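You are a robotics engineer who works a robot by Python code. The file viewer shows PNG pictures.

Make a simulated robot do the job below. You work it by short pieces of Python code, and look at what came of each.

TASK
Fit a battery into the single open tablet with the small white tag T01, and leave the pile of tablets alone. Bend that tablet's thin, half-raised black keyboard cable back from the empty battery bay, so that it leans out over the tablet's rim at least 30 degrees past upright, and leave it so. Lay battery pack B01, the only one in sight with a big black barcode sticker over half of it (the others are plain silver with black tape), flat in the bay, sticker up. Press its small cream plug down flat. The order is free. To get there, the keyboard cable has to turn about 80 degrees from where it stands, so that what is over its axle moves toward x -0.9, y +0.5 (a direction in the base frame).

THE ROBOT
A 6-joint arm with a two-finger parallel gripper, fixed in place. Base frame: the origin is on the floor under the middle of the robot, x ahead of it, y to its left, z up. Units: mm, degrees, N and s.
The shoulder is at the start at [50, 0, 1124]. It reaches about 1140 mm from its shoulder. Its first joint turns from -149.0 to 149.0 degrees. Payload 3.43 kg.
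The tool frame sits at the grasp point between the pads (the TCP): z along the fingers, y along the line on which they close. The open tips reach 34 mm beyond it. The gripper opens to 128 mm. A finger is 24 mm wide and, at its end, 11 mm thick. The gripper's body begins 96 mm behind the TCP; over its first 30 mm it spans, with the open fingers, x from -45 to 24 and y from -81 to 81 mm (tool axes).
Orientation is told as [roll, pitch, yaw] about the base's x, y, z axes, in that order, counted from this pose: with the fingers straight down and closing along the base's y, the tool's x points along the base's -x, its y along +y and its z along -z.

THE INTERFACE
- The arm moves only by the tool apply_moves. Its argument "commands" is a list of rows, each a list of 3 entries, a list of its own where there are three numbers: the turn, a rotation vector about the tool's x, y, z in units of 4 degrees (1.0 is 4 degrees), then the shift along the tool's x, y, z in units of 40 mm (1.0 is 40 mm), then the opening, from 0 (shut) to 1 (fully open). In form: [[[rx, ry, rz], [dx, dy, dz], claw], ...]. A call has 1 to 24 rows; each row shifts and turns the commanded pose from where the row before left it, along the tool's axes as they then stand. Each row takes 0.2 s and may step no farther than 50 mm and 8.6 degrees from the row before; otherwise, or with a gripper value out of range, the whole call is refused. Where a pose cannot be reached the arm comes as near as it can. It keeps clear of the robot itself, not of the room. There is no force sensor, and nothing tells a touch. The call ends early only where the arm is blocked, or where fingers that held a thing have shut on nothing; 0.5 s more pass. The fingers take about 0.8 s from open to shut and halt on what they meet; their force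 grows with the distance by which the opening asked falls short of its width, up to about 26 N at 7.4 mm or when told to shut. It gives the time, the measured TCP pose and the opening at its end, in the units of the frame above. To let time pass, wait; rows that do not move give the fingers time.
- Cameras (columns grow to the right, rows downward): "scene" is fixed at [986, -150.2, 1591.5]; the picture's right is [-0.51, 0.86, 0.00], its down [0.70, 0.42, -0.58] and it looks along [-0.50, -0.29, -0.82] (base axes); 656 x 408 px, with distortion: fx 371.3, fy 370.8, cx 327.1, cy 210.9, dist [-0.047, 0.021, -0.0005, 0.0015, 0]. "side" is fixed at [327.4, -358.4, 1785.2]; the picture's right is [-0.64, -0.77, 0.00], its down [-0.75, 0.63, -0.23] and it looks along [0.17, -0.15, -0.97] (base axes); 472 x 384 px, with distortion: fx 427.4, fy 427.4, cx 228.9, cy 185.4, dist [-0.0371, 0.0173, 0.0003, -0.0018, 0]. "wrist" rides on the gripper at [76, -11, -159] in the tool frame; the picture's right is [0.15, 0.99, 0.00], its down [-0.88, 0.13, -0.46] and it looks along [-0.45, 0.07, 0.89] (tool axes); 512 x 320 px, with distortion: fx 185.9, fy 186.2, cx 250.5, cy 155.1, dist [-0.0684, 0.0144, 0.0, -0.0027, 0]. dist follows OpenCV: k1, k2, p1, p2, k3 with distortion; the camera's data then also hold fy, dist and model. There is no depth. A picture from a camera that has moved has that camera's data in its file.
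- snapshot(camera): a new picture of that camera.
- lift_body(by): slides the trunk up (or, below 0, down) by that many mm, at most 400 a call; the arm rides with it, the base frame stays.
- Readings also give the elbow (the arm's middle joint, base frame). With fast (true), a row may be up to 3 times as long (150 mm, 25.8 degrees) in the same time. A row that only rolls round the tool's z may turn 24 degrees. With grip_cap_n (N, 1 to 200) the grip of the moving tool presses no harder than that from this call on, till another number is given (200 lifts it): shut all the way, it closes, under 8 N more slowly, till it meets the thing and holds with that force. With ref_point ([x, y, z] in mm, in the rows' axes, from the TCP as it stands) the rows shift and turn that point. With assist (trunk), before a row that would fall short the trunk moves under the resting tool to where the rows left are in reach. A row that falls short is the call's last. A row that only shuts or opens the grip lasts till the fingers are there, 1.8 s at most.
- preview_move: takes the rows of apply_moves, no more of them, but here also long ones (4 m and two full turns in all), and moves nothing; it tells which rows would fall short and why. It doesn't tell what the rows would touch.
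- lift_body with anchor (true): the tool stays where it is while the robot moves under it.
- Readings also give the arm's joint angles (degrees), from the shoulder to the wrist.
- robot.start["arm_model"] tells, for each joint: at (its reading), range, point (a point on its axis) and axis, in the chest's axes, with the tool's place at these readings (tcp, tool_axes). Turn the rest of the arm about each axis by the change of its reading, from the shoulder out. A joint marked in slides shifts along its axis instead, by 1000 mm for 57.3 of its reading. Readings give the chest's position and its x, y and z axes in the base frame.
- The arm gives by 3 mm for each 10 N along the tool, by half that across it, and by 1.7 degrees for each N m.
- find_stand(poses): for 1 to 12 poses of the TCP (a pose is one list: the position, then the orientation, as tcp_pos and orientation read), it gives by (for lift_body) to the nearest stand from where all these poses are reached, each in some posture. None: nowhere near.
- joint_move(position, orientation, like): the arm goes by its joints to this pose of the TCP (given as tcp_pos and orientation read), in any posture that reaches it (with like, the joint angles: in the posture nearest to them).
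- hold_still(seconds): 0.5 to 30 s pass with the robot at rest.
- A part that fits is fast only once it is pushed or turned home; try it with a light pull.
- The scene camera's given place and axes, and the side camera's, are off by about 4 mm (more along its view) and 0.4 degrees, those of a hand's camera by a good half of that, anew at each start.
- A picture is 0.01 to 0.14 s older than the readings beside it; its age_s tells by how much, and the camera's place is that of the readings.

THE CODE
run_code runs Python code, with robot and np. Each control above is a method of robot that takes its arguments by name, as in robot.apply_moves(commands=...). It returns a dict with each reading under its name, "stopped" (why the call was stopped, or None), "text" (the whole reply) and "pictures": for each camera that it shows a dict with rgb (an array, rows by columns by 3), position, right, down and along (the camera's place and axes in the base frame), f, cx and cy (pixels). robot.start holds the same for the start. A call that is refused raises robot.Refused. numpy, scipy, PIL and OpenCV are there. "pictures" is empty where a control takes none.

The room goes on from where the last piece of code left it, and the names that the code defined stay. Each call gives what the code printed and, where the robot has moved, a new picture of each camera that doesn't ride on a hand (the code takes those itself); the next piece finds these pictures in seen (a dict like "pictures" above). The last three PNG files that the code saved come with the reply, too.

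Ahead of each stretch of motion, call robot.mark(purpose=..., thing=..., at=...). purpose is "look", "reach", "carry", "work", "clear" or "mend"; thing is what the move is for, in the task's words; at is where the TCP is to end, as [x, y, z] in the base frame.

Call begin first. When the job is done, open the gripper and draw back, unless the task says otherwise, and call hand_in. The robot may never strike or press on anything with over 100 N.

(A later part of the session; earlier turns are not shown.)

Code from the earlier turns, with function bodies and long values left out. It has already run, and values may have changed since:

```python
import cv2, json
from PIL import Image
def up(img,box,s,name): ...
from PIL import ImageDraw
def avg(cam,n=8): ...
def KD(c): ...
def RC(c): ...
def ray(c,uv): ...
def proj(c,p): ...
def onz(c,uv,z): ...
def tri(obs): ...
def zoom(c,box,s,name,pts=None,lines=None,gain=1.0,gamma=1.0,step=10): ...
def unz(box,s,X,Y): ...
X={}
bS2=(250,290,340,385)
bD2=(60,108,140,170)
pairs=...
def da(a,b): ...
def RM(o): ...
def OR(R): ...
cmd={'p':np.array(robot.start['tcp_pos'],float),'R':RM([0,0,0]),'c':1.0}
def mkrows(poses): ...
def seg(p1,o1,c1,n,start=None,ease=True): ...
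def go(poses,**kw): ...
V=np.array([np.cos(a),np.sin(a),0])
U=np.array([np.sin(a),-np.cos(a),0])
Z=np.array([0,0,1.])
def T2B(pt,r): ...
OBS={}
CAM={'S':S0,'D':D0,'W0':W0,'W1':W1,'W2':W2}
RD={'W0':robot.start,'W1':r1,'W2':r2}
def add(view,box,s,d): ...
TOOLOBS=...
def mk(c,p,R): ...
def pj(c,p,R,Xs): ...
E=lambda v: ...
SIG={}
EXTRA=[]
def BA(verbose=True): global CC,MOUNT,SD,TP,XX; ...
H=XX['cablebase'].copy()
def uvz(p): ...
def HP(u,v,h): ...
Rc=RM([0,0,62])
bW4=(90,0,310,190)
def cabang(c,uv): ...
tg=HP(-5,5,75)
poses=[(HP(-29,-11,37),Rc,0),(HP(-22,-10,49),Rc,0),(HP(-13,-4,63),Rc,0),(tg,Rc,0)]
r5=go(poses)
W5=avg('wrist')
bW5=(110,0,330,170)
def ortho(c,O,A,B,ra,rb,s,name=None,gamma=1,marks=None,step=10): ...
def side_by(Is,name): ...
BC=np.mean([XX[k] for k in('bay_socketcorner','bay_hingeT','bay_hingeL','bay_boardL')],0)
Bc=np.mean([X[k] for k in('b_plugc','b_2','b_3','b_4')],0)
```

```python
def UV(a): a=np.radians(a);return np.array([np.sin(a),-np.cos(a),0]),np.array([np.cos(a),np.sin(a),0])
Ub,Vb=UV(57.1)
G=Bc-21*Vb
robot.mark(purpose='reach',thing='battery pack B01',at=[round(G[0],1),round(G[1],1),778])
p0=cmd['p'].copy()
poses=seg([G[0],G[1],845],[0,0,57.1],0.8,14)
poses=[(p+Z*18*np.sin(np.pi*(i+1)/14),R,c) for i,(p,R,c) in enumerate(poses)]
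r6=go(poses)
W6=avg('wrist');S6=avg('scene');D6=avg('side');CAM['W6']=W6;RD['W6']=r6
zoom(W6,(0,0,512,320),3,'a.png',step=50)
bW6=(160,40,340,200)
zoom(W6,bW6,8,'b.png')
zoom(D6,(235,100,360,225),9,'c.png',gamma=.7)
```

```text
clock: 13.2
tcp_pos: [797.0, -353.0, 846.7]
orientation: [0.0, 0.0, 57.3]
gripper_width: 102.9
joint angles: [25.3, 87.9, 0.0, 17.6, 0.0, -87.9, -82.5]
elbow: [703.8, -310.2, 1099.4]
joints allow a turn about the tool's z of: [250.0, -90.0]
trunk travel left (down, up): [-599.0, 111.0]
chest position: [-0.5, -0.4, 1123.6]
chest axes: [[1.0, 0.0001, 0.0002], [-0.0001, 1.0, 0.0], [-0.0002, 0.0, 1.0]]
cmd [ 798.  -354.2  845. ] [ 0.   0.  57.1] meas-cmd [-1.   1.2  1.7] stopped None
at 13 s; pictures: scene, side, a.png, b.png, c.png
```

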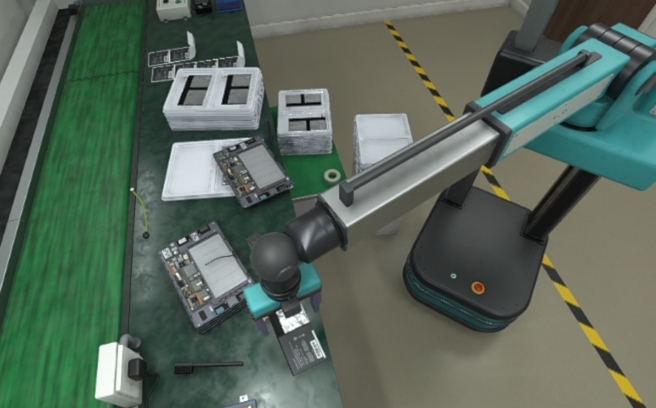

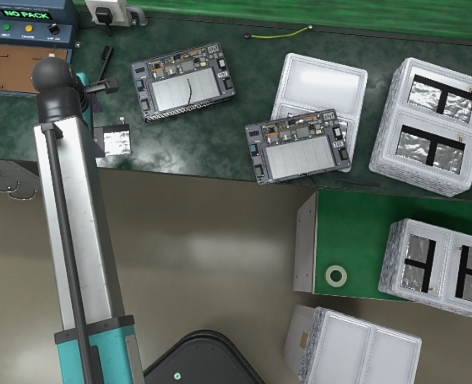

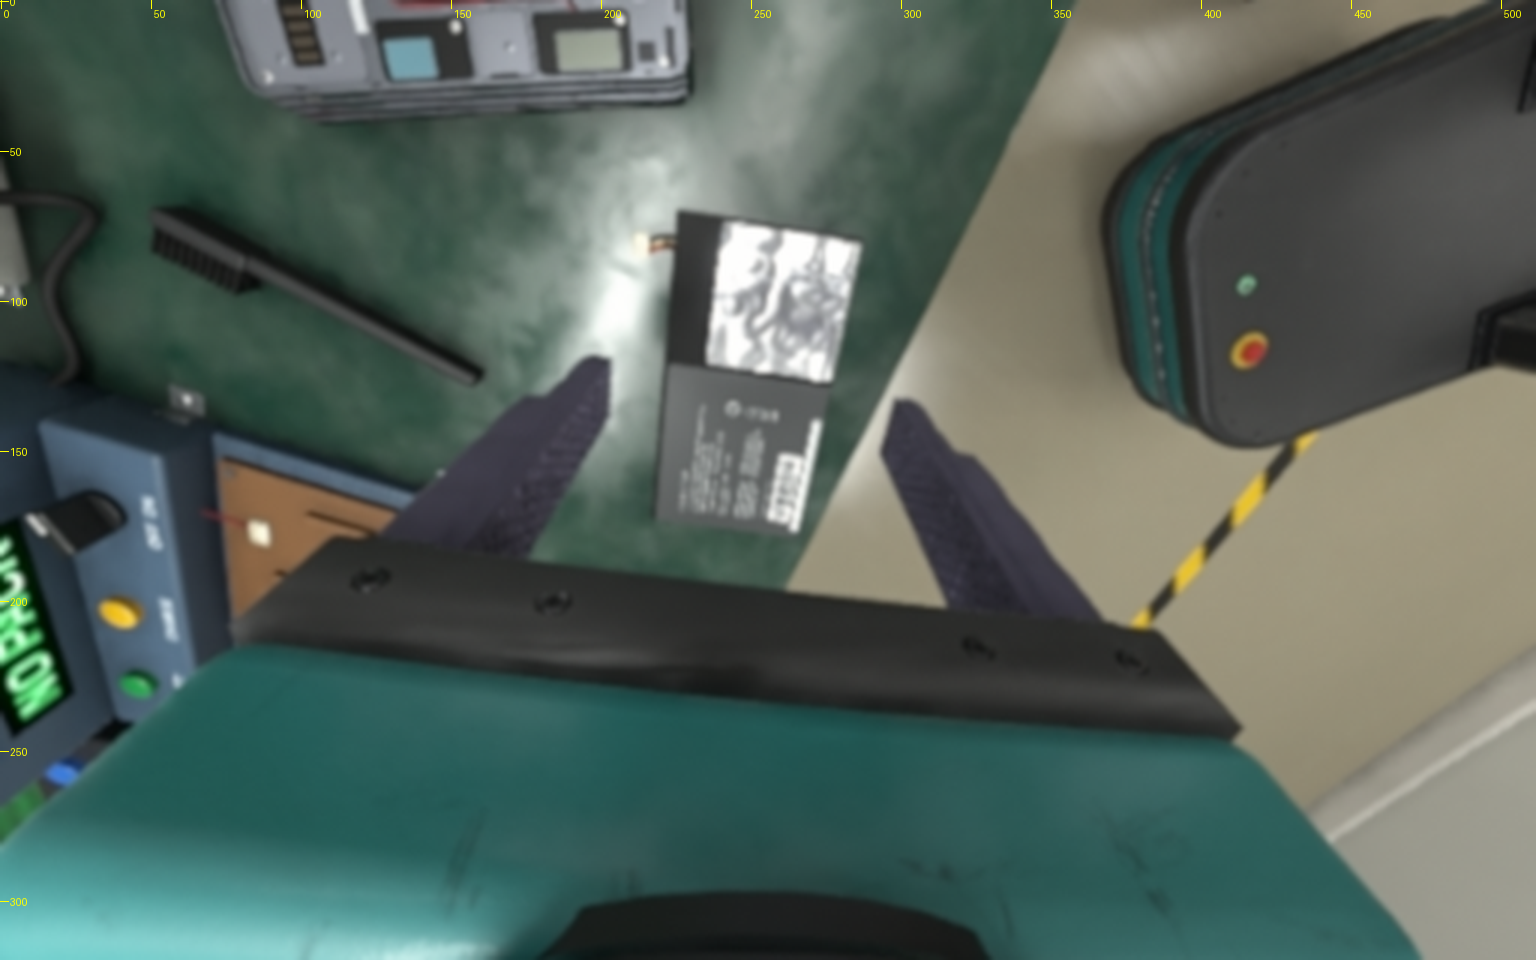

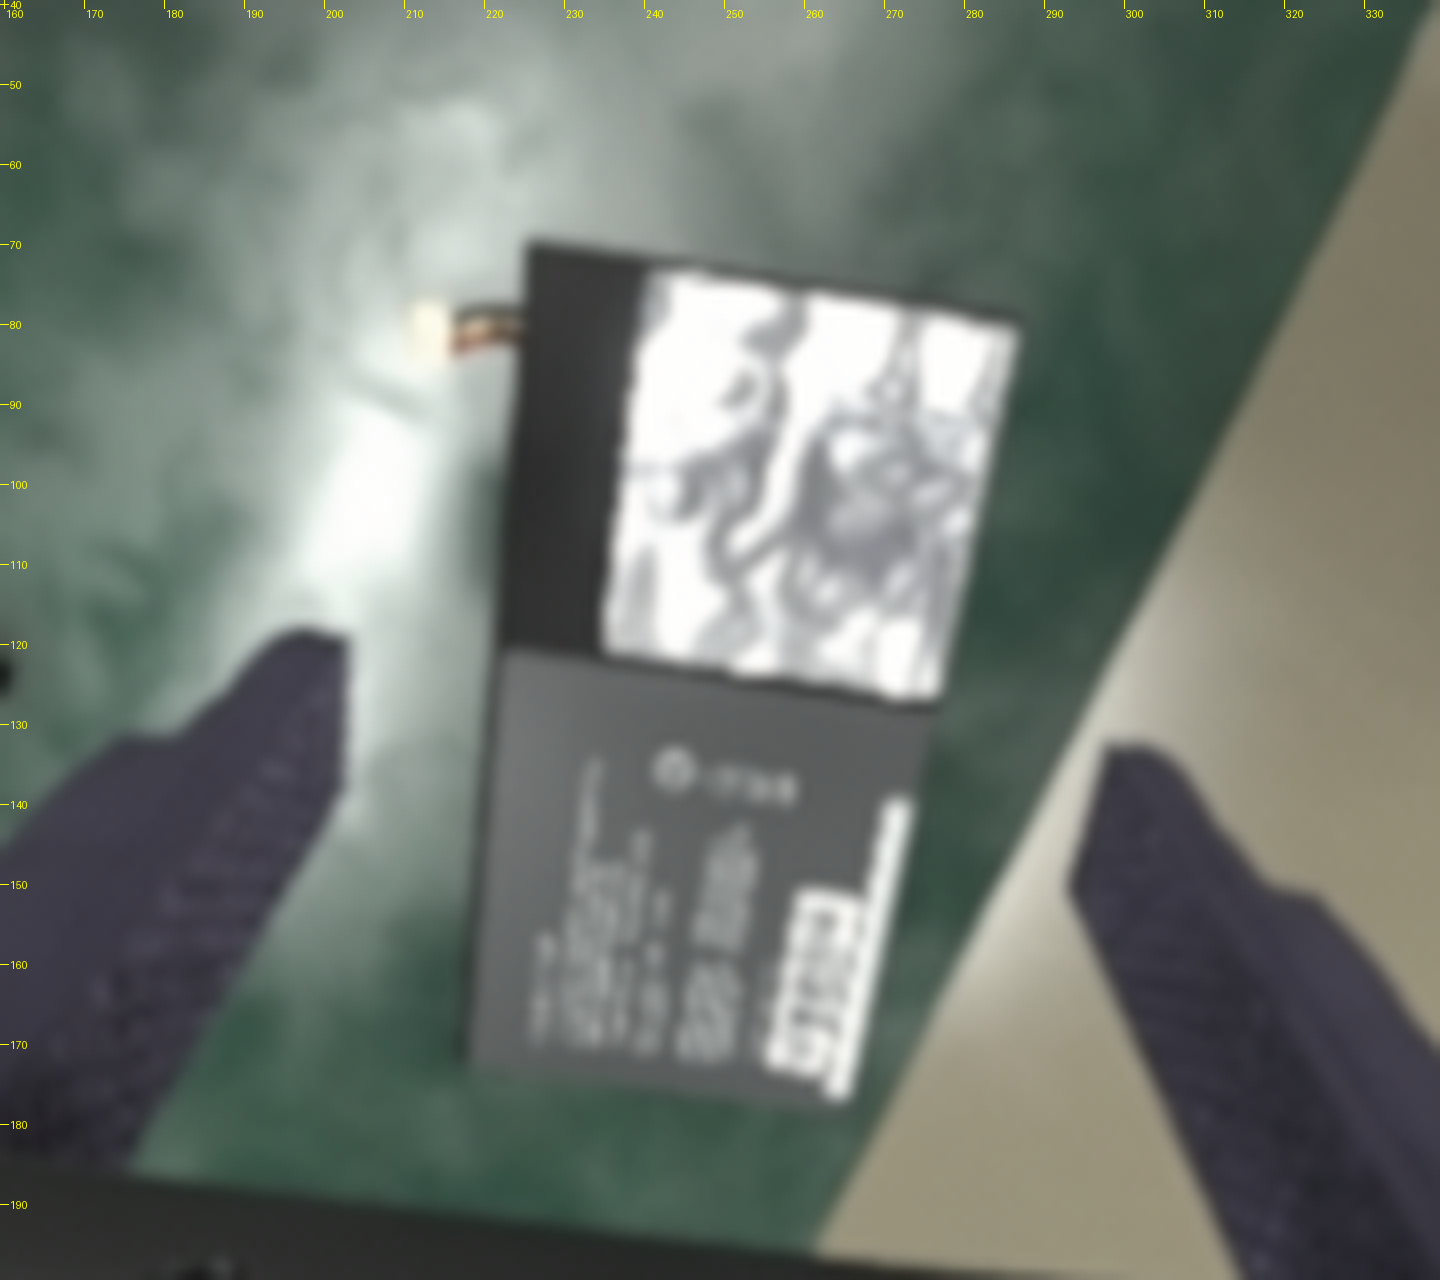

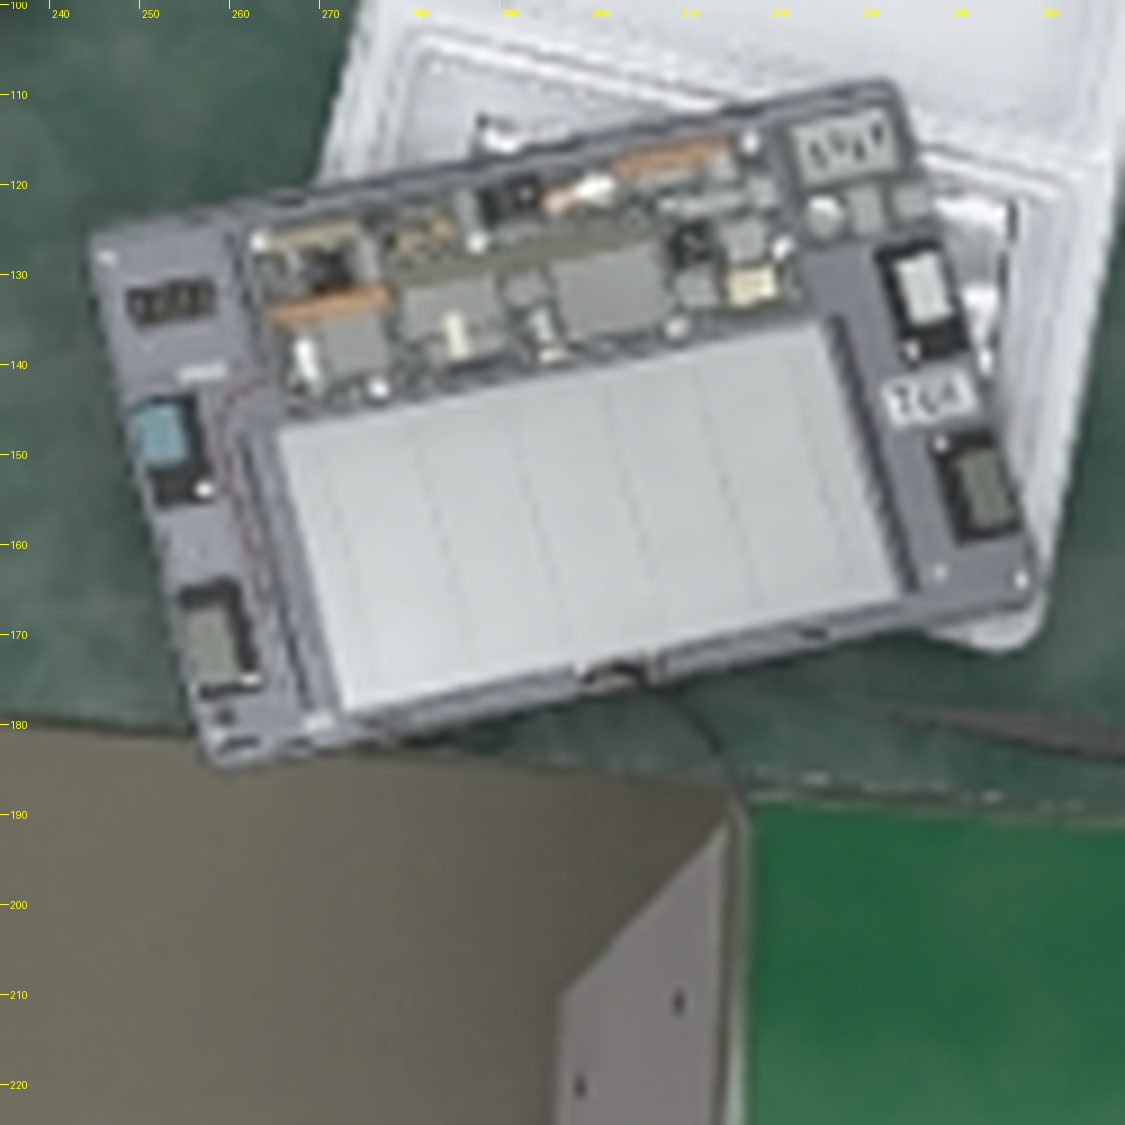

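```python
for k,(a,b) in pairs.items():
    if k not in('lead0',):
        OBS[k]={'S':unz(bS2,10,*a),'D':unz(bD2,14,*b)}
add('W6',bW6,8,{'b_plugc':(527,240),'b_2':(1023,316),'b_3':(848,1116),'b_4':(464,1070),'plug':(432,331),'logo':(675,770),'silv':(604,652),'lab':(812,984)})
add('W6',(0,0),3,{'pblue':(411,58),'pscrew':(268,77),'pspk':(590,50),'estop':(1249,351),'led':(1246,285),'tscrew':(187,400),'tplug':(259,532)})
add('S',(150,210),8,{'pblue':(560,803),'pscrew':(393,920),'pspk':(753,686)})
add('D',(50,20),4,{'pblue':(358,257),'pscrew':(334,185),'pspk':(378,340)})
add('D',(0,0),3,{'led':(532,1128),'tscrew':(233,132),'tplug':(155,166)})
add('S',(0,0),2,{'led':(907,551),'estop':(956,575),'tscrew':(488,797)})
add('W0',(100,90),5,{'led':(1280,184),'estop':(1370,200)})
add('W1',(0,0),3,{'led':(962,559),'estop':(971,600)})
for k in('b_2','b_3','b_4','silv','plug','estop','tscrew','pscrew','pspk','pblue','led','tplug'): SIG[k]=.6
w=102.6/2
TOOLOBS+= [([12,-w,34],unz(bW6,8,351,635)),([-12,-w,34],unz(bW6,8,346,790)),([12,w,34],unz(bW6,8,1105,741)),([-12,w,34],unz(bW6,8,1066,886))]
BA()
Bc=np.mean([XX[k] for k in('b_plugc','b_2','b_3','b_4')],0);Bc[2]=np.mean([XX[k][2] for k in('logo','silv','lab')]);print(Bc)
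side_by([ortho(CC[k],Bc,-Ub,Vb,(-65,50),(-90,90),5,gamma=.7,marks=[[(-40,-78),(40,-78),(40,78),(-40,78),(-40,-78)]])[0] for k in('W6','S','D')],'a.png')
```

```text
cost 513.9827814410779 250
[[-4.17  1.29 -2.46  0.27  0.26  0.27]
 [ 1.08 -0.64 -2.22  0.09 -0.37  0.34]
 [-1.07 -0.27  0.09  0.3   0.01  0.02]
 [-0.02  0.03  0.    0.01  0.01  0.01]
 [ 0.18  0.25 -0.15  0.01  0.   -0.  ]
 [-0.56 -0.73 -0.12 -0.03  0.03  0.04]
 [-0.11  0.08  0.23 -0.   -0.01 -0.  ]
 [ 0.32 -0.14  0.35 -0.02 -0.03 -0.03]
 [ 0.05  0.45 -0.18  0.04  0.    0.02]
 [ 0.16  0.05 -0.09  0.03 -0.01 -0.02]]
bay_socketcorner [ 448.6 -788.1  762.6] [0.5 0.5 1.4] {'S': 0.7, 'D': 0.3, 'W1': 0.2, 'W2': 0.1, 'W3': 0.5, 'W4': 0.1, 'W5': 0.0}
bay_hingeT [ 375.  -750.2  762.6] [0.4 0.5 1.5] {'S': 0.1, 'D': 0.3, 'W1': 0.1, 'W2': 0.2, 'W3': 0.7, 'W4': 0.2, 'W5': 0.4}
bay_hingeL [ 448.4 -611.1  764.2] [1.  1.1 1.9] {'S': 0.2, 'D': 0.2, 'W4': 0.1}
bay_boardL [ 521.9 -649.4  764. ] [1.  0.9 1.7] {'S': 0.3, 'D': 0.6, 'W1': 1.0, 'W4': 0.4, 'W5': 0.2}
socket [ 468.3 -779.4  766.1] [0.5 0.5 1.4] {'S': 0.4, 'D': 0.1, 'W1': 0.2, 'W2': 0.1, 'W3': 0.2, 'W4': 0.3, 'W5': 0.2}
tag [ 412.2 -795.1  765.9] [0.5 0.5 1.5] {'S': 0.1, 'D': 0.1, 'W1': 0.2, 'W2': 0.0, 'W3': 0.1, 'W4': 0.1, 'W5': 0.1}
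blue [ 540.9 -623.4  765.8] [0.7 0.7 1.2] {'S': 0.5, 'D': 0.1, 'W1': 0.3, 'W2': 0.7}
cabletip [ 434.8 -705.6  825.2] [0.5 0.7 1.6] {'S': 0.2, 'D': 0.5, 'W1': 0.2, 'W2': 0.1, 'W3': 0.2}
cablebase [ 407.8 -675.   767.3] [0.6 0.8 2. ] {'S': 0.5, 'D': 0.4, 'W1': 0.4, 'W2': 0.4, 'W3': 0.4, 'W4': 0.1, 'W5': 0.4}
white [ 436.8 -815.9  767. ] [0.5 0.5 1.5] {'S': 0.2, 'D': 0.1, 'W1': 0.2, 'W2': 0.2, 'W3': 0.1, 'W4': 0.1, 'W5': 0.0}
darkrect [ 568.6 -650.2  765.3] [0.7 0.6 1.2] {'S': 0.1, 'D': 0.1, 'W1': 0.1, 'W2': 0.2, 'W5': 0.1}
spk [ 486.5 -594.8  766.4] [0.7 0.7 1.3] {'S': 0.5, 'D': 0.2, 'W1': 0.1}
spk2 [ 382.8 -788.8  765.6] [0.5 0.5 1.5] {'S': 0.5, 'D': 0.3, 'W1': 0.2, 'W2': 0.2, 'W3': 0.2, 'W4': 0.3, 'W5': 0.0}
s1 [ 425.7 -800.8  766.6] [0.5 0.5 1.6] {'W2': 0.1, 'W1': 0.2, 'W3': 0.1, 'W4': 0.1, 'W5': 0.1}
s2 [ 400.6 -787.8  766.7] [0.5 0.5 1.6] {'W2': 0.2, 'W1': 0.2, 'W3': 0.2, 'W4': 0.1, 'W5': 0.1}
s3 [ 357.5 -778.   765.9] [0.5 0.5 1.7] {'W2': 0.2, 'W1': 0.1, 'W3': 0.1, 'W4': 0.2, 'W5': 0.2}
s4 [ 373.3 -762.7  764.8] [0.4 0.5 1.7] {'W2': 0.2, 'W1': 0.3, 'W3': 0.2, 'W4': 0.1, 'W5': 0.1}
s5 [ 500.5 -808.2  764. ] [0.8 0.6 1.7] {'W2': 0.1, 'W1': 0.1, 'W3': 0.2, 'W4': 0.2, 'W5': 0.1}
sl1 [ 479.4 -837.1  766.5] [0.7 0.6 1.7] {'W2': 0.1, 'W1': 0.1, 'W3': 0.1, 'W4': 0.0, 'W5': 0.1}
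sl2 [ 479.3 -830.2  767. ] [0.7 0.6 1.7] {'W2': 0.1, 'W1': 0.2, 'W3': 0.2, 'W4': 0.1, 'W5': 0.1}
sl3 [ 484.9 -826.4  766.8] [0.7 0.6 1.7] {'W2': 0.1, 'W1': 0.0, 'W3': 0.1, 'W4': 0.1, 'W5': 0.1}
sl4 [ 485.  -819.7  766.8] [0.7 0.6 1.7] {'W2': 0.2, 'W1': 0.0, 'W3': 0.2, 'W4': 0.1, 'W5': 0.1}
tape [ 127.9 -639.1  429.7] [1.5 1.2 3.2] {'W2': 0.1, 'W1': 0.4, 'W0': 0.2, 'S': 0.0, 'D': 0.2, 'W3': 0.4}
knob [ 796.5 -823.2  752.5] [1.7 1.4 2.2] {'W1': 0.2, 'S': 0.6, 'D': 0.1}
cart2 [ 131.7 -552.   412.3] [ 3.7  3.9 19. ] {'W0': 0.1, 'D': 0.1}
b_plugc [ 798.8 -425.   748. ] [0.7 0.7 2.2] {'S': 0.2, 'D': 0.3, 'W6': 0.2}
b_2 [ 730.3 -381.6  746.4] [0.8 0.9 2.7] {'S': 0.1, 'D': 0.1, 'W6': 0.1}
b_3 [ 815.8 -249.9  749.4] [1.  1.2 2.2] {'S': 0.7, 'D': 0.6, 'W6': 0.3}
b_4 [ 883.  -293.   749.8] [1.1 1.1 2.3] {'S': 0.2, 'D': 0.6, 'W6': 0.3}
plug [ 818.1 -419.4  755.5] [1.  0.8 3. ] {'S': 0.2, 'D': 0.1, 'W6': 0.1}
logo [ 815.8 -334.   749.7] [0.7 0.8 1.9] {'S': 0.0, 'D': 0.1, 'W6': 0.0}
silv [ 818.2 -359.7  749.8] [1.  1.  2.7] {'S': 0.3, 'D': 0.6, 'W6': 0.4}
lab [ 810.7 -281.3  748.8] [0.8 0.9 1.7] {'S': 0.1, 'D': 0.1, 'W6': 0.1}
pblue [ 856.7 -508.8  775.8] [1.1 1.2 2.7] {'W6': 0.2, 'S': 0.2, 'D': 0.6}
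pscrew [ 907.  -527.   776.3] [1.3 1.2 2.3] {'W6': 0.2, 'S': 0.0, 'D': 0.5}
pspk [ 799.3 -483.4  776.4] [0.9 1.1 3.2] {'W6': 0.5, 'S': 0.5, 'D': 0.6}
estop [203.7  51.4 268.1] [2.5 2.4 4.4] {'W6': 0.5, 'S': 0.3, 'W0': 0.2, 'W1': 0.3}
led [203.1 -46.7 266. ] [2.  1.9 4.1] {'W6': 0.6, 'D': 0.4, 'S': 0.2, 'W0': 0.2, 'W1': 0.2}
tscrew [1035.  -450.1  779.3] [1.7 1.2 2.1] {'W6': 1.2, 'D': 4.9, 'S': 59.1}
tplug [1074.9 -382.1  767. ] [4.7 1.2 4.3] {'W6': 0.0, 'D': 0.0}
[ 806.94704871 -337.38477381  749.4558136 ]
at 13 s; pictures: a.png
```

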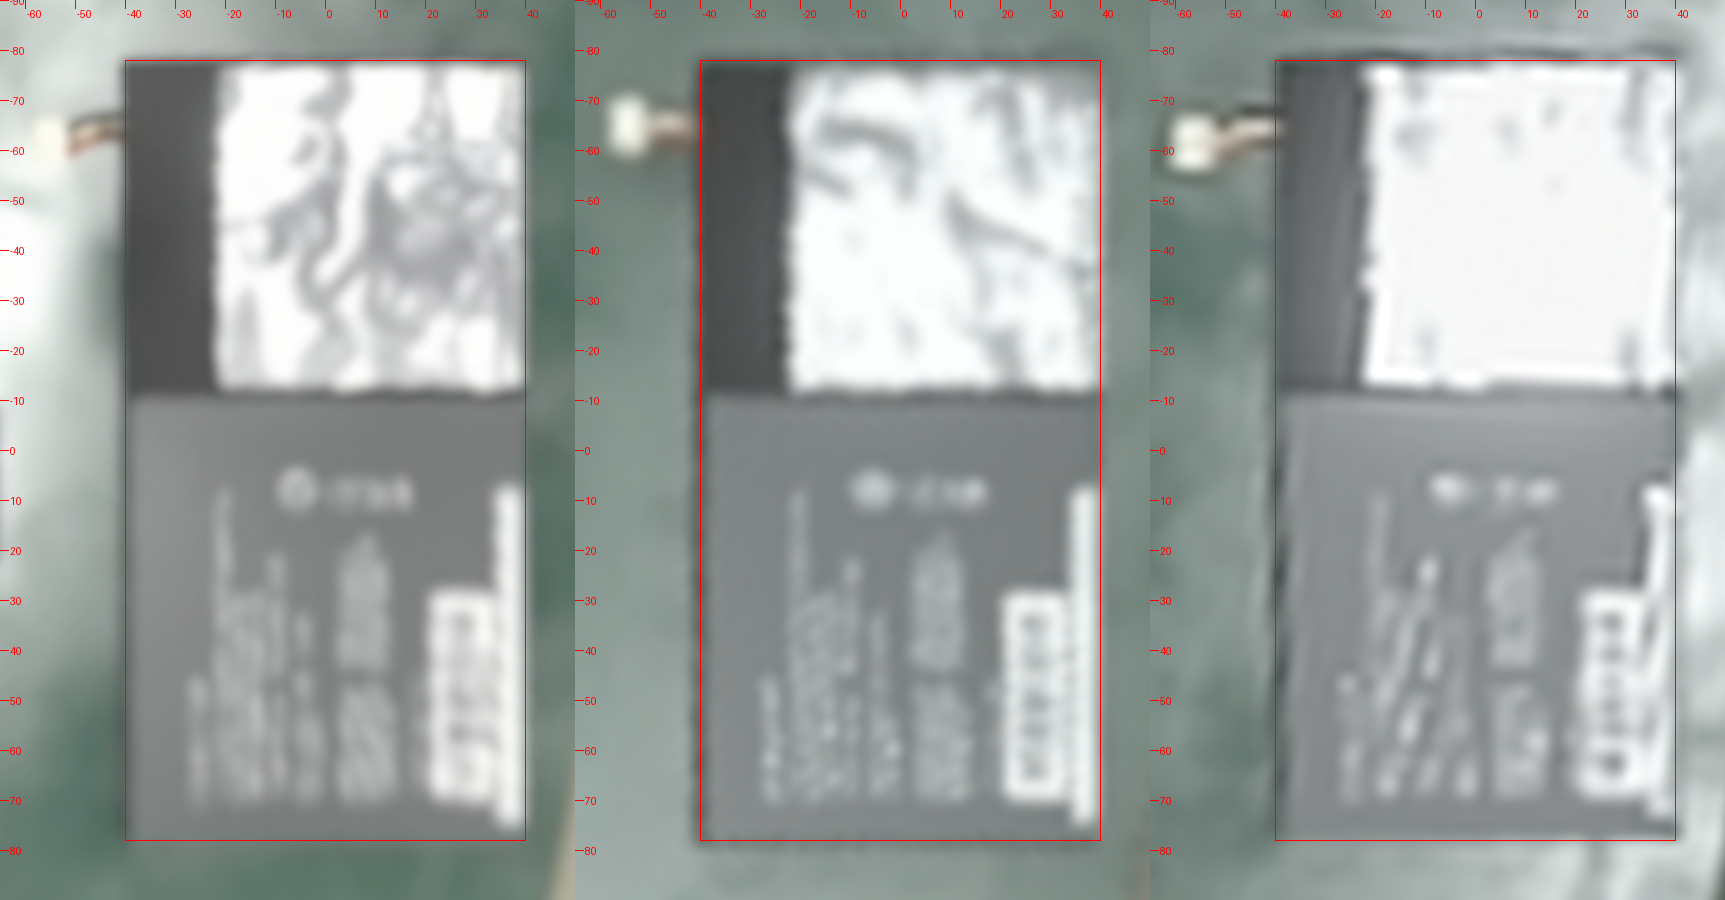

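```python
del OBS['tscrew']['S']
BA(False)
Bc=np.mean([XX[k] for k in('b_plugc','b_2','b_3','b_4')],0);Bc[2]=np.mean([XX[k][2] for k in('logo','silv','lab')]);print(Bc,XX['knob'],XX['bay_hingeT'])
G=Bc-21*Vb
robot.mark(purpose='reach',thing='battery pack B01',at=[round(G[0],1),round(G[1],1),round(G[2]+40,1)])
r7=go(seg(G+Z*40,[0,0,57.1],0.74,5))
W7=avg('wrist');S7=avg('scene');D7=avg('side');CAM['W7']=W7;RD['W7']=r7
bW7=(160,40,340,200)
zoom(W7,bW7,8,'b.png')
zoom(S7,(245,290,345,385),10,'c.png',gamma=.7)
```

```text
cost 90.21718710203922 248
[[-3.56  1.51 -4.35  0.17  0.25  0.3 ]
 [-1.07 -0.47 -2.14  0.01 -0.3   0.33]
 [-1.   -0.4   0.11  0.33 -0.02 -0.03]
 [ 0.    0.02  0.01  0.01  0.    0.01]
 [ 0.19  0.23 -0.14  0.02 -0.   -0.  ]
 [-0.56 -0.77 -0.13 -0.03  0.03  0.04]
 [-0.13  0.06  0.22 -0.   -0.01 -0.  ]
 [ 0.31 -0.1   0.34 -0.02 -0.03 -0.03]
 [ 0.06  0.45 -0.18  0.04  0.    0.02]
 [ 0.16  0.09 -0.07  0.03  0.01 -0.03]]
[ 806.8431941  -337.31947052  749.86329069] [ 796.5081586  -823.27513443  752.08276476] [ 374.88139913 -750.16320248  762.55078306]
clock: 14.6
tcp_pos: [795.6, -353.7, 791.8]
orientation: [0.0, 0.0, 57.3]
gripper_width: 94.7
joint angles: [25.4, 84.0, 0.0, 17.8, 0.0, -84.0, -82.6]
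elbow: [706.6, -313.6, 1048.9]
joints allow a turn about the tool's z of: [250.0, -90.0]
trunk travel left (down, up): [-599.0, 111.0]
chest position: [-0.3, -0.4, 1123.6]
chest axes: [[1.0, 0.0001, 0.0], [-0.0001, 1.0, 0.0], [0.0, 0.0, 1.0]]
cmd [ 795.4 -355.   789.9] [ 0.   0.  57.1] meas-cmd [0.2 1.3 1.9] stopped None
at 15 s; pictures: scene, side, b.png, c.png
```

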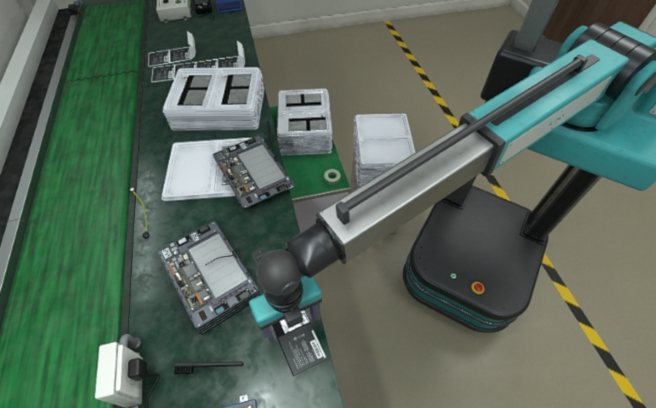

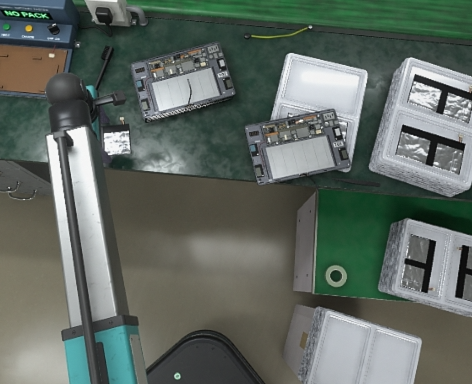

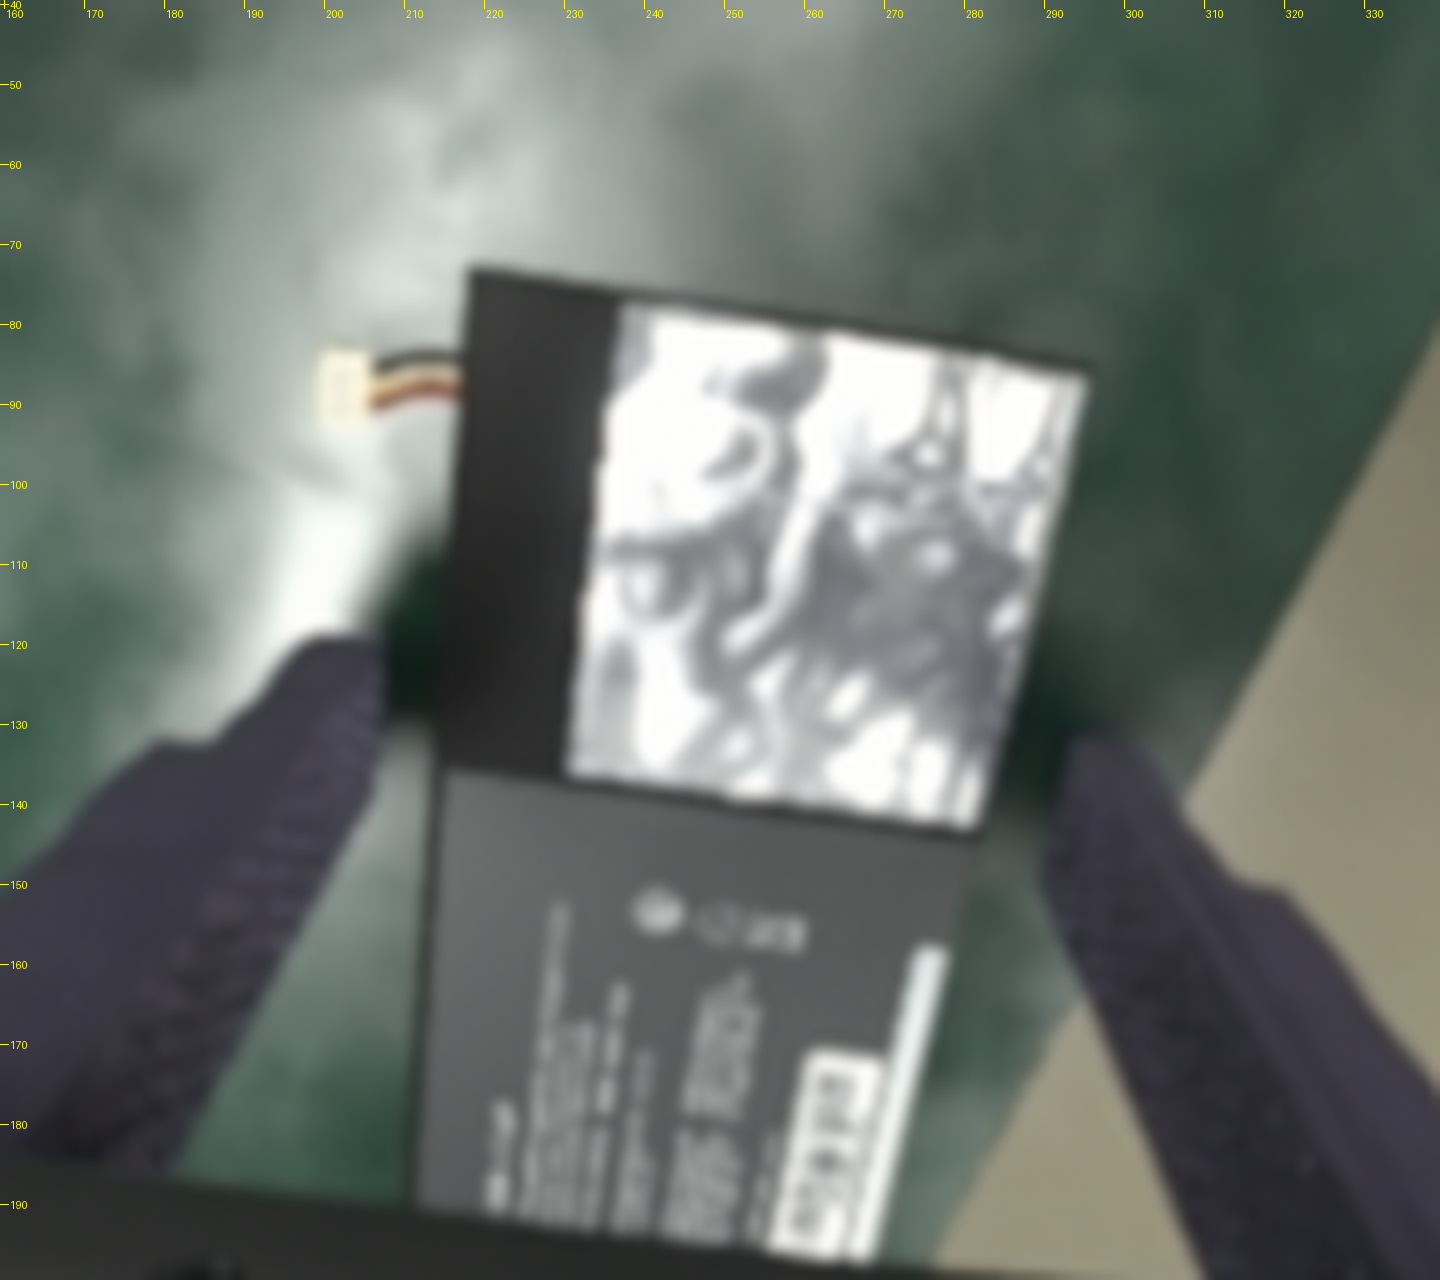

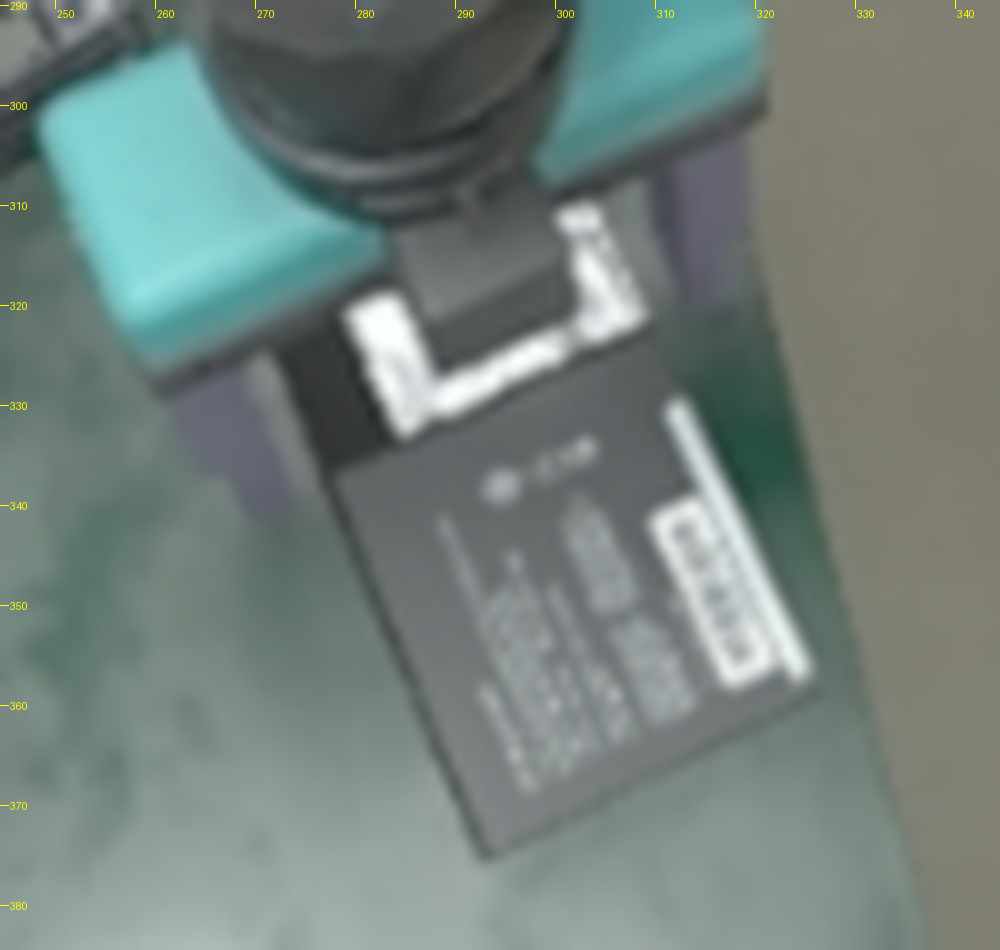

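```python
add('W7',bW7,8,{'b_plugc':(469,266),'b_2':(1094,362),'plug':(346,390),'logo':(658,911),'silv':(567,776),'barT':(933,946),'labT':(809,1048),'silv2':(976,829),'silv3':(620,302)})
add('W6',bW6,8,{'barT':(900,797),'labT':(799,887),'silv2':(938,700),'silv3':(648,269)})
add('S',bS2,10,{'barT':(622,400),'labT':(598,515),'silv2':(598,319)})
EXTRA[:]=[lambda d,T:np.array([d[k][2]-d['logo'][2] for k in('silv','lab','barT','labT','silv2','silv3')])/.4, lambda d,T:np.array([d[k][2]+1-d['logo'][2] for k in('b_plugc','b_2','b_3','b_4')])/1.]
BA(False)
for k in('b_plugc','b_2','b_3','b_4','logo','silv','lab','barT','plug','bay_hingeT','socket'): print(k,XX[k].round(1),SD[k].round(1),{v:round(float(np.linalg.norm(proj(CC[v],XX[k])[0]-uv)),1) for v,uv in OBS[k].items()},'tool',(TP['W7'][1].T@(XX[k]-TP['W7'][0])).round(1))
print(TP['W7'][0],TP['W6'][0])
from scipy.ndimage import map_coordinates,gaussian_filter1d
def edgepts(c,p0,p1,n=20,hw=4,ch=None,sign=0):
    Q=np.linspace(p0,p1,n);uv=proj(c,Q);t=proj(c,Q+(np.array(p1)-p0)*1e-3)-uv;t/=np.linalg.norm(t,axis=1)[:,None];nn=np.c_[-t[:,1],t[:,0]]
    g=c['rgb'].astype(float)@(np.array(ch) if ch is not None else np.ones(3)/3);s=np.arange(-hw,hw+.01,.1);out=[]
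    for a,b in zip(uv,nn):
        pts=a+s[:,None]*b
        if pts.min()<1 or pts[:,0].max()>g.shape[1]-2 or pts[:,1].max()>g.shape[0]-2: continue
        pr=map_coordinates(g,[pts[:,1],pts[:,0]],order=3);d=gaussian_filter1d(pr,4,order=1);d=np.abs(d) if sign==0 else sign*d
        out.append(pts[d.argmax()])
    return np.array(out)
e0=onz(CC['D'],(100,168.5),746);e1=onz(CC['D'],(240,180),746);print(e0,e1)
ed=(e1-e0)/np.linalg.norm(e1-e0);en=np.cross(Z,ed)
for k,(a,b) in {'S':(-80,320),'D':(100,330),'W6':(-60,180),'W1':(470,520),'W4':(480,520),'W5':(460,520),'W3':(470,520),'W2':(470,520)}.items():
    pts=edgepts(CC[k],e0+a*ed,e0+b*ed,ch=[1,0,0])
    for z in(742,750):
        q=np.array([onz(CC[k],u,z) for u in pts])-e0;co=np.polyfit(q@ed,q@en,1);print(k,z,np.polyval(co,[a,b]).round(1),(a,b),np.std(q@en-np.polyval(co,q@ed)).round(2))
```

```text
cost 96.93443826717822 278
[[-3.55  1.1  -4.43  0.18  0.25  0.27]
 [-0.83 -0.51 -2.24  0.01 -0.32  0.31]
 [-1.1  -0.29  0.06  0.3   0.01 -0.05]
 [ 0.02  0.02  0.01  0.01 -0.    0.01]
 [ 0.21  0.26 -0.13  0.02 -0.   -0.  ]
 [-0.57 -0.78 -0.12 -0.03  0.03  0.04]
 [-0.15  0.03  0.23 -0.   -0.01 -0.  ]
 [ 0.33 -0.11  0.35 -0.02 -0.03 -0.03]
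 [ 0.07  0.45 -0.18  0.04  0.    0.02]
 [ 0.16 -0.12  0.02  0.02  0.01 -0.03]
 [-0.02  0.24 -0.12  0.    0.    0.  ]]
b_plugc [ 798.5 -425.3  748.9] [0.5 0.5 1.6] {'S': 0.2, 'D': 0.3, 'W6': 0.2, 'W7': 0.2} tool [ 58.4 -41.1  42.5]
b_2 [ 730.3 -382.   748.8] [0.6 0.7 1.6] {'S': 0.5, 'D': 0.2, 'W6': 0.1, 'W7': 0.2} tool [58.9 39.7 42.6]
b_3 [ 815.8 -250.1  749.3] [0.9 1.1 1.6] {'S': 0.7, 'D': 0.5, 'W6': 0.4} tool [-98.2  39.2  42. ]
b_4 [ 883.  -293.2  749.4] [1.  1.  1.6] {'S': 0.1, 'D': 0.4, 'W6': 0.5} tool [-98.4 -40.6  41.9]
logo [ 815.7 -334.2  750.1] [0.6 0.7 1.3] {'S': 0.0, 'D': 0.1, 'W6': 0.0, 'W7': 0.0} tool [-27.5  -6.3  41.2]
silv [ 818.1 -359.7  750.1] [0.7 0.7 1.4] {'S': 0.2, 'D': 0.7, 'W6': 0.3, 'W7': 0.2} tool [ -7.4 -22.1  41.2]
lab [ 810.7 -281.8  750. ] [0.7 0.8 1.4] {'S': 0.2, 'D': 0.0, 'W6': 0.2} tool [-68.8  26.4  41.3]
barT [ 779.9 -311.7  750.1] [0.5 0.8 1.4] {'W7': 0.2, 'W6': 0.2, 'S': 0.1} tool [-27.   36.1  41.2]
plug [ 817.9 -419.3  756.6] [0.9 0.6 2.8] {'S': 0.2, 'D': 0.1, 'W6': 0.3, 'W7': 0.2} tool [ 42.9 -54.2  34.8]
bay_hingeT [ 374.9 -750.2  762.7] [0.4 0.5 1.5] {'S': 0.1, 'D': 0.3, 'W1': 0.1, 'W2': 0.2, 'W3': 0.7, 'W4': 0.2, 'W5': 0.4} tool [560.9 139.2  28.9]
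socket [ 468.1 -779.4  766.1] [0.5 0.5 1.4] {'S': 0.4, 'D': 0.1, 'W1': 0.2, 'W2': 0.1, 'W3': 0.2, 'W4': 0.3, 'W5': 0.2} tool [535.   45.   25.5]
[ 795.58302049 -353.92583371  791.34339391] [ 796.8147967  -353.29969363  846.97164287]
[ 748.50971318 -297.90787136  746.        ] [ 500.63405105 -549.19605842  746.        ]
S 742 [3.5 3.2] (-80, 320) 0.5
S 750 [4.  3.7] (-80, 320) 0.49
D 742 [6.8 0.8] (100, 330) 1.46
D 750 [ 4.8 -1.2] (100, 330) 1.45
W6 742 [1.9 2.8] (-60, 180) 2.58
W6 750 [4.9 5.8] (-60, 180) 2.5
W1 742 [ 4.9 -0.5] (470, 520) 2.5
W1 750 [6.2 0.8] (470, 520) 2.44
W4 742 [ 2.3 -0.7] (480, 520) 1.87
W4 750 [3.4 0.4] (480, 520) 1.81
W5 742 [0.6 1.8] (460, 520) 1.82
W5 750 [1.9 3. ] (460, 520) 1.77
W3 742 [0.  0.5] (470, 520) 0.26
W3 750 [3.5 3.9] (470, 520) 0.26
W2 742 [0.3 0.6] (470, 520) 0.2
W2 750 [3.4 3.6] (470, 520) 0.2
at 15 s; pictures: none, as the robot has not moved
```

```python
tg=cmd['p']+cmd['R']@np.array([1.0,-0.7,10.5])
robot.mark(purpose='reach',thing='battery pack B01',at=tg.round(1).tolist())
poses=seg(tg,[0,0,57.1],0.74,3);poses+=[poses[-1],(tg,poses[-1][1],0.0)]
r8=go(poses,grip_cap_n=20)
W8=avg('wrist');S8=avg('scene');CAM['W8']=W8;RD['W8']=r8
zoom(W8,bW7,8,'b.png')
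zoom(S8,(245,290,345,385),10,'c.png',gamma=.7)
```

```text
clock: 16.5
tcp_pos: [795.7, -355.3, 783.0]
orientation: [0.0, 0.0, 57.3]
gripper_width: 80.8
joint angles: [25.5, 83.5, 0.0, 17.9, 0.0, -83.5, -82.6]
elbow: [705.4, -309.1, 1040.5]
joints allow a turn about the tool's z of: [250.0, -90.0]
trunk travel left (down, up): [-599.0, 111.0]
chest position: [-1.0, -0.1, 1123.6]
chest axes: [[1.0, 0.0001, 0.0007], [-0.0001, 1.0, -0.0003], [-0.0007, 0.0003, 1.0]]
cmd [ 795.5 -356.2  779.4] [ 0.   0.  57.1] meas-cmd [0.2 0.9 3.6] stopped None
at 17 s; pictures: scene, side, b.png, c.png
```

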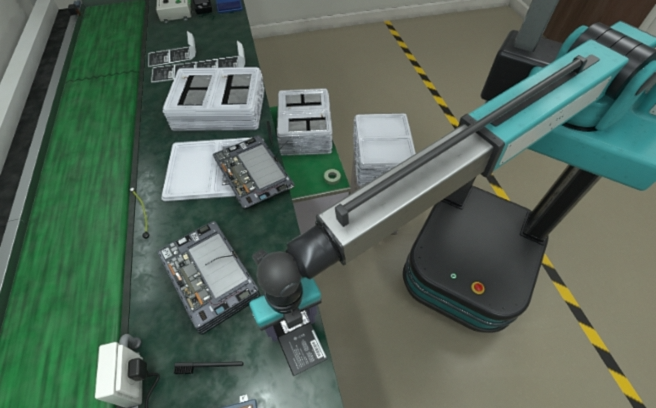

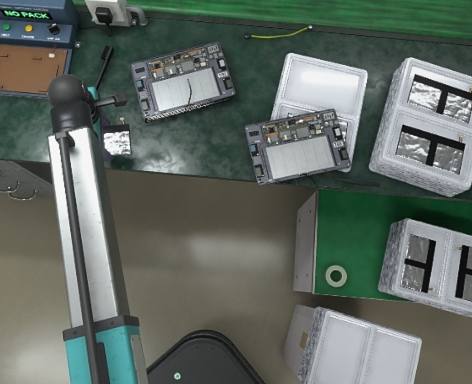

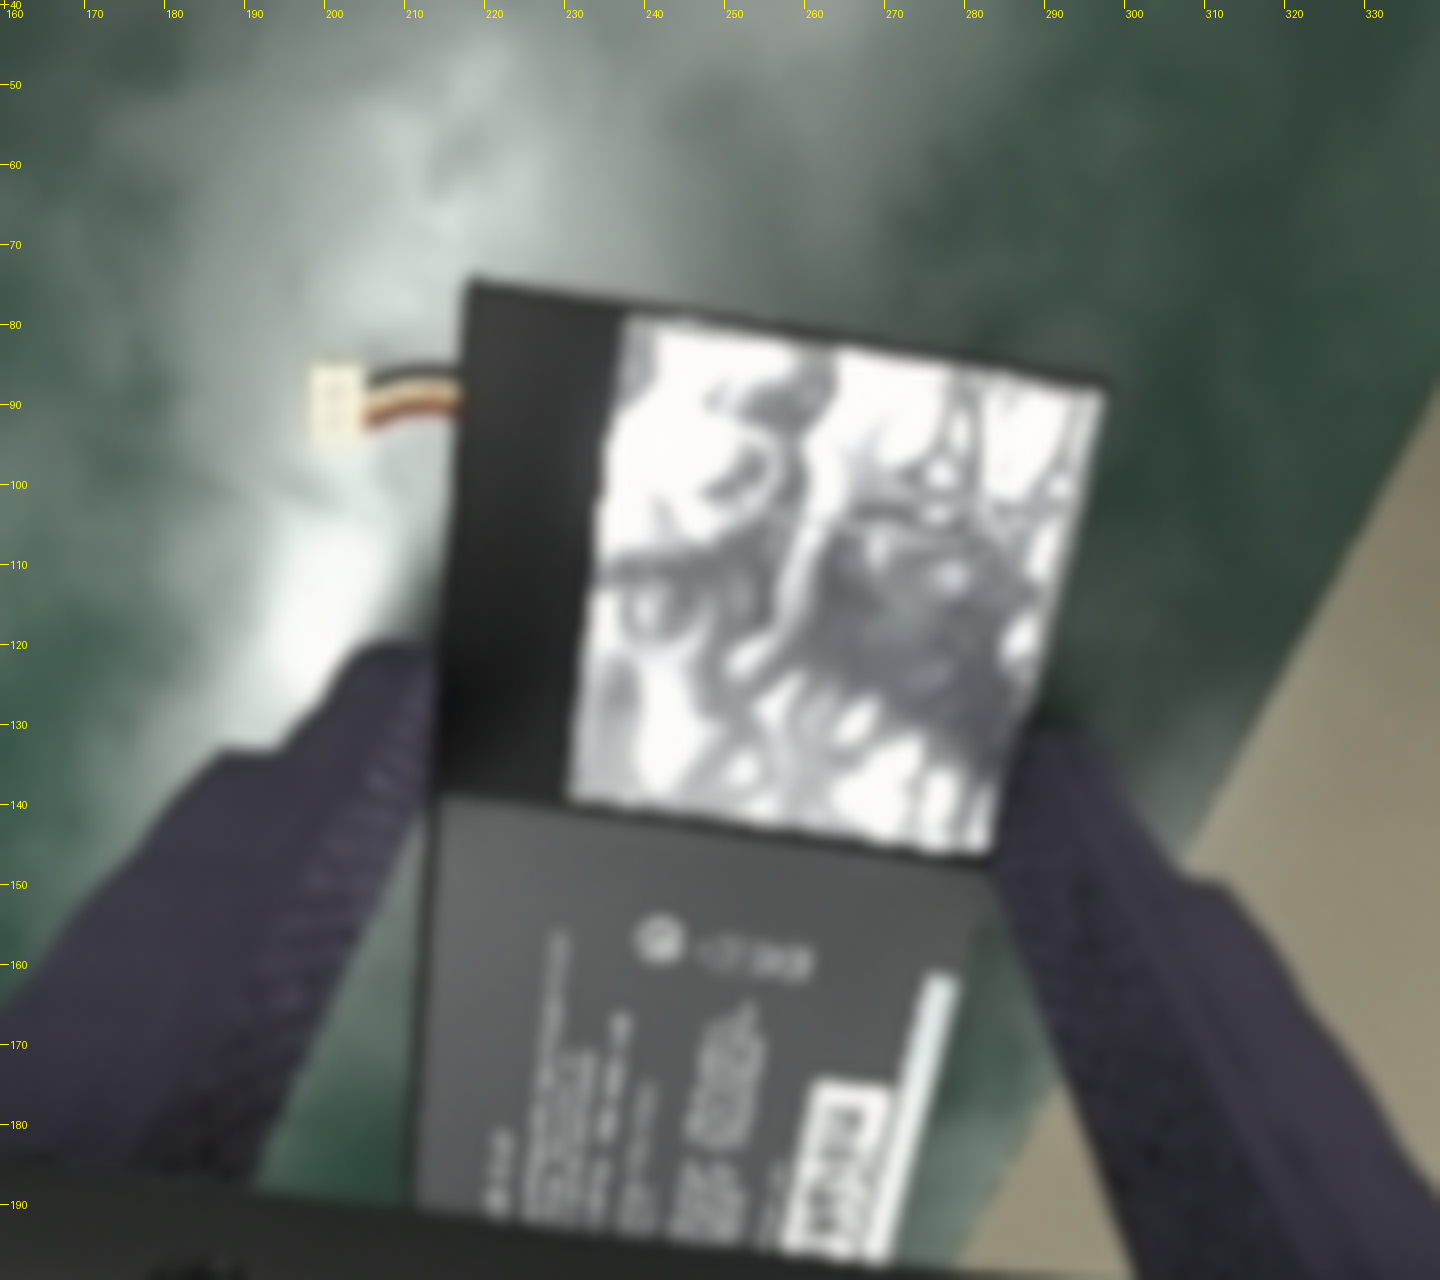

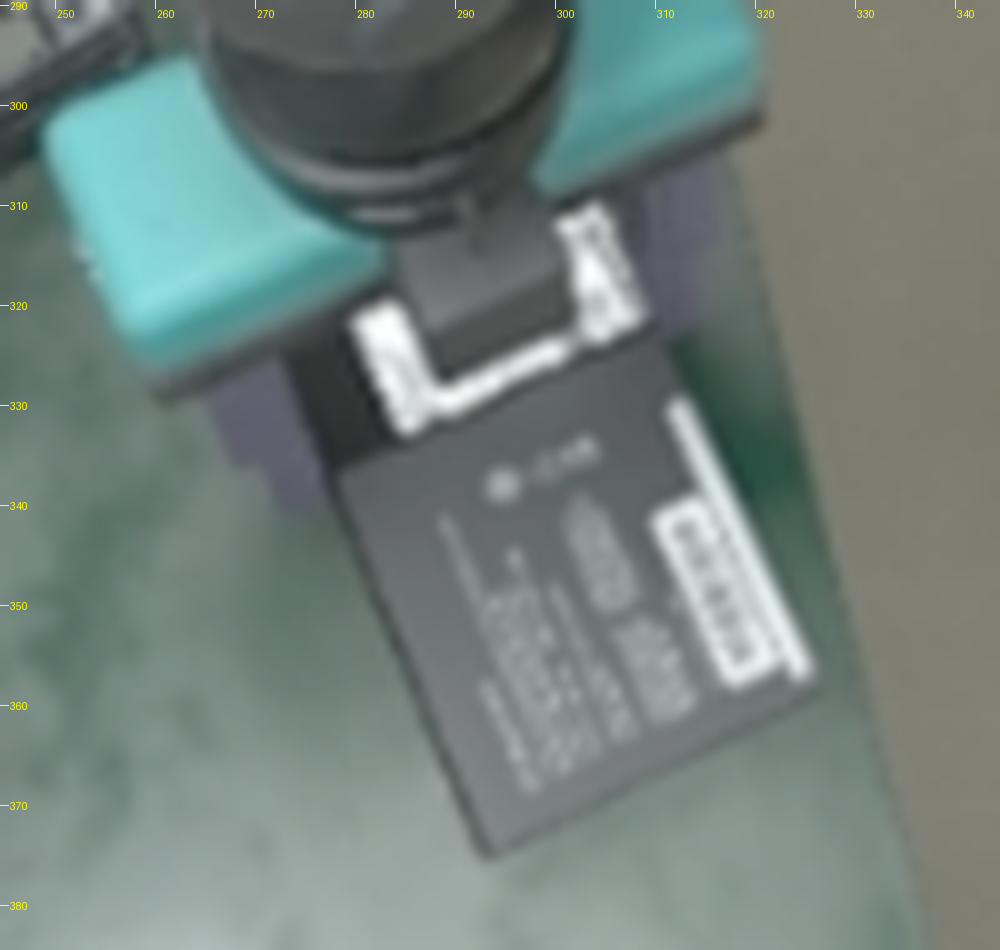

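```python
robot.mark(purpose='carry',thing='battery pack B01',at=[439,-718,805])
r9=go(seg(cmd['p']+Z*22,[0,0,57.1],0.0,3))
W9=avg('wrist');S9=avg('scene')
zoom(W9,bW7,8,'b.png')
zoom(S9,(245,290,345,385),10,'c.png',gamma=.7)
```

```text
clock: 17.5
tcp_pos: [795.0, -354.6, 802.5]
orientation: [0.0, 0.0, 57.3]
gripper_width: 80.7
joint angles: [25.5, 84.7, 0.0, 17.7, 0.0, -84.7, -82.6]
elbow: [703.1, -312.4, 1058.8]
joints allow a turn about the tool's z of: [250.0, -90.0]
trunk travel left (down, up): [-599.0, 111.0]
chest position: [-0.3, -0.4, 1123.6]
chest axes: [[1.0, 0.0, 0.0], [0.0, 1.0, 0.0], [0.0, 0.0, 1.0]]
cmd [ 795.5 -356.2  801.4] [ 0.   0.  57.1] meas-cmd [-0.5  1.6  1.1] stopped None
at 18 s; pictures: scene, side, b.png, c.png
```

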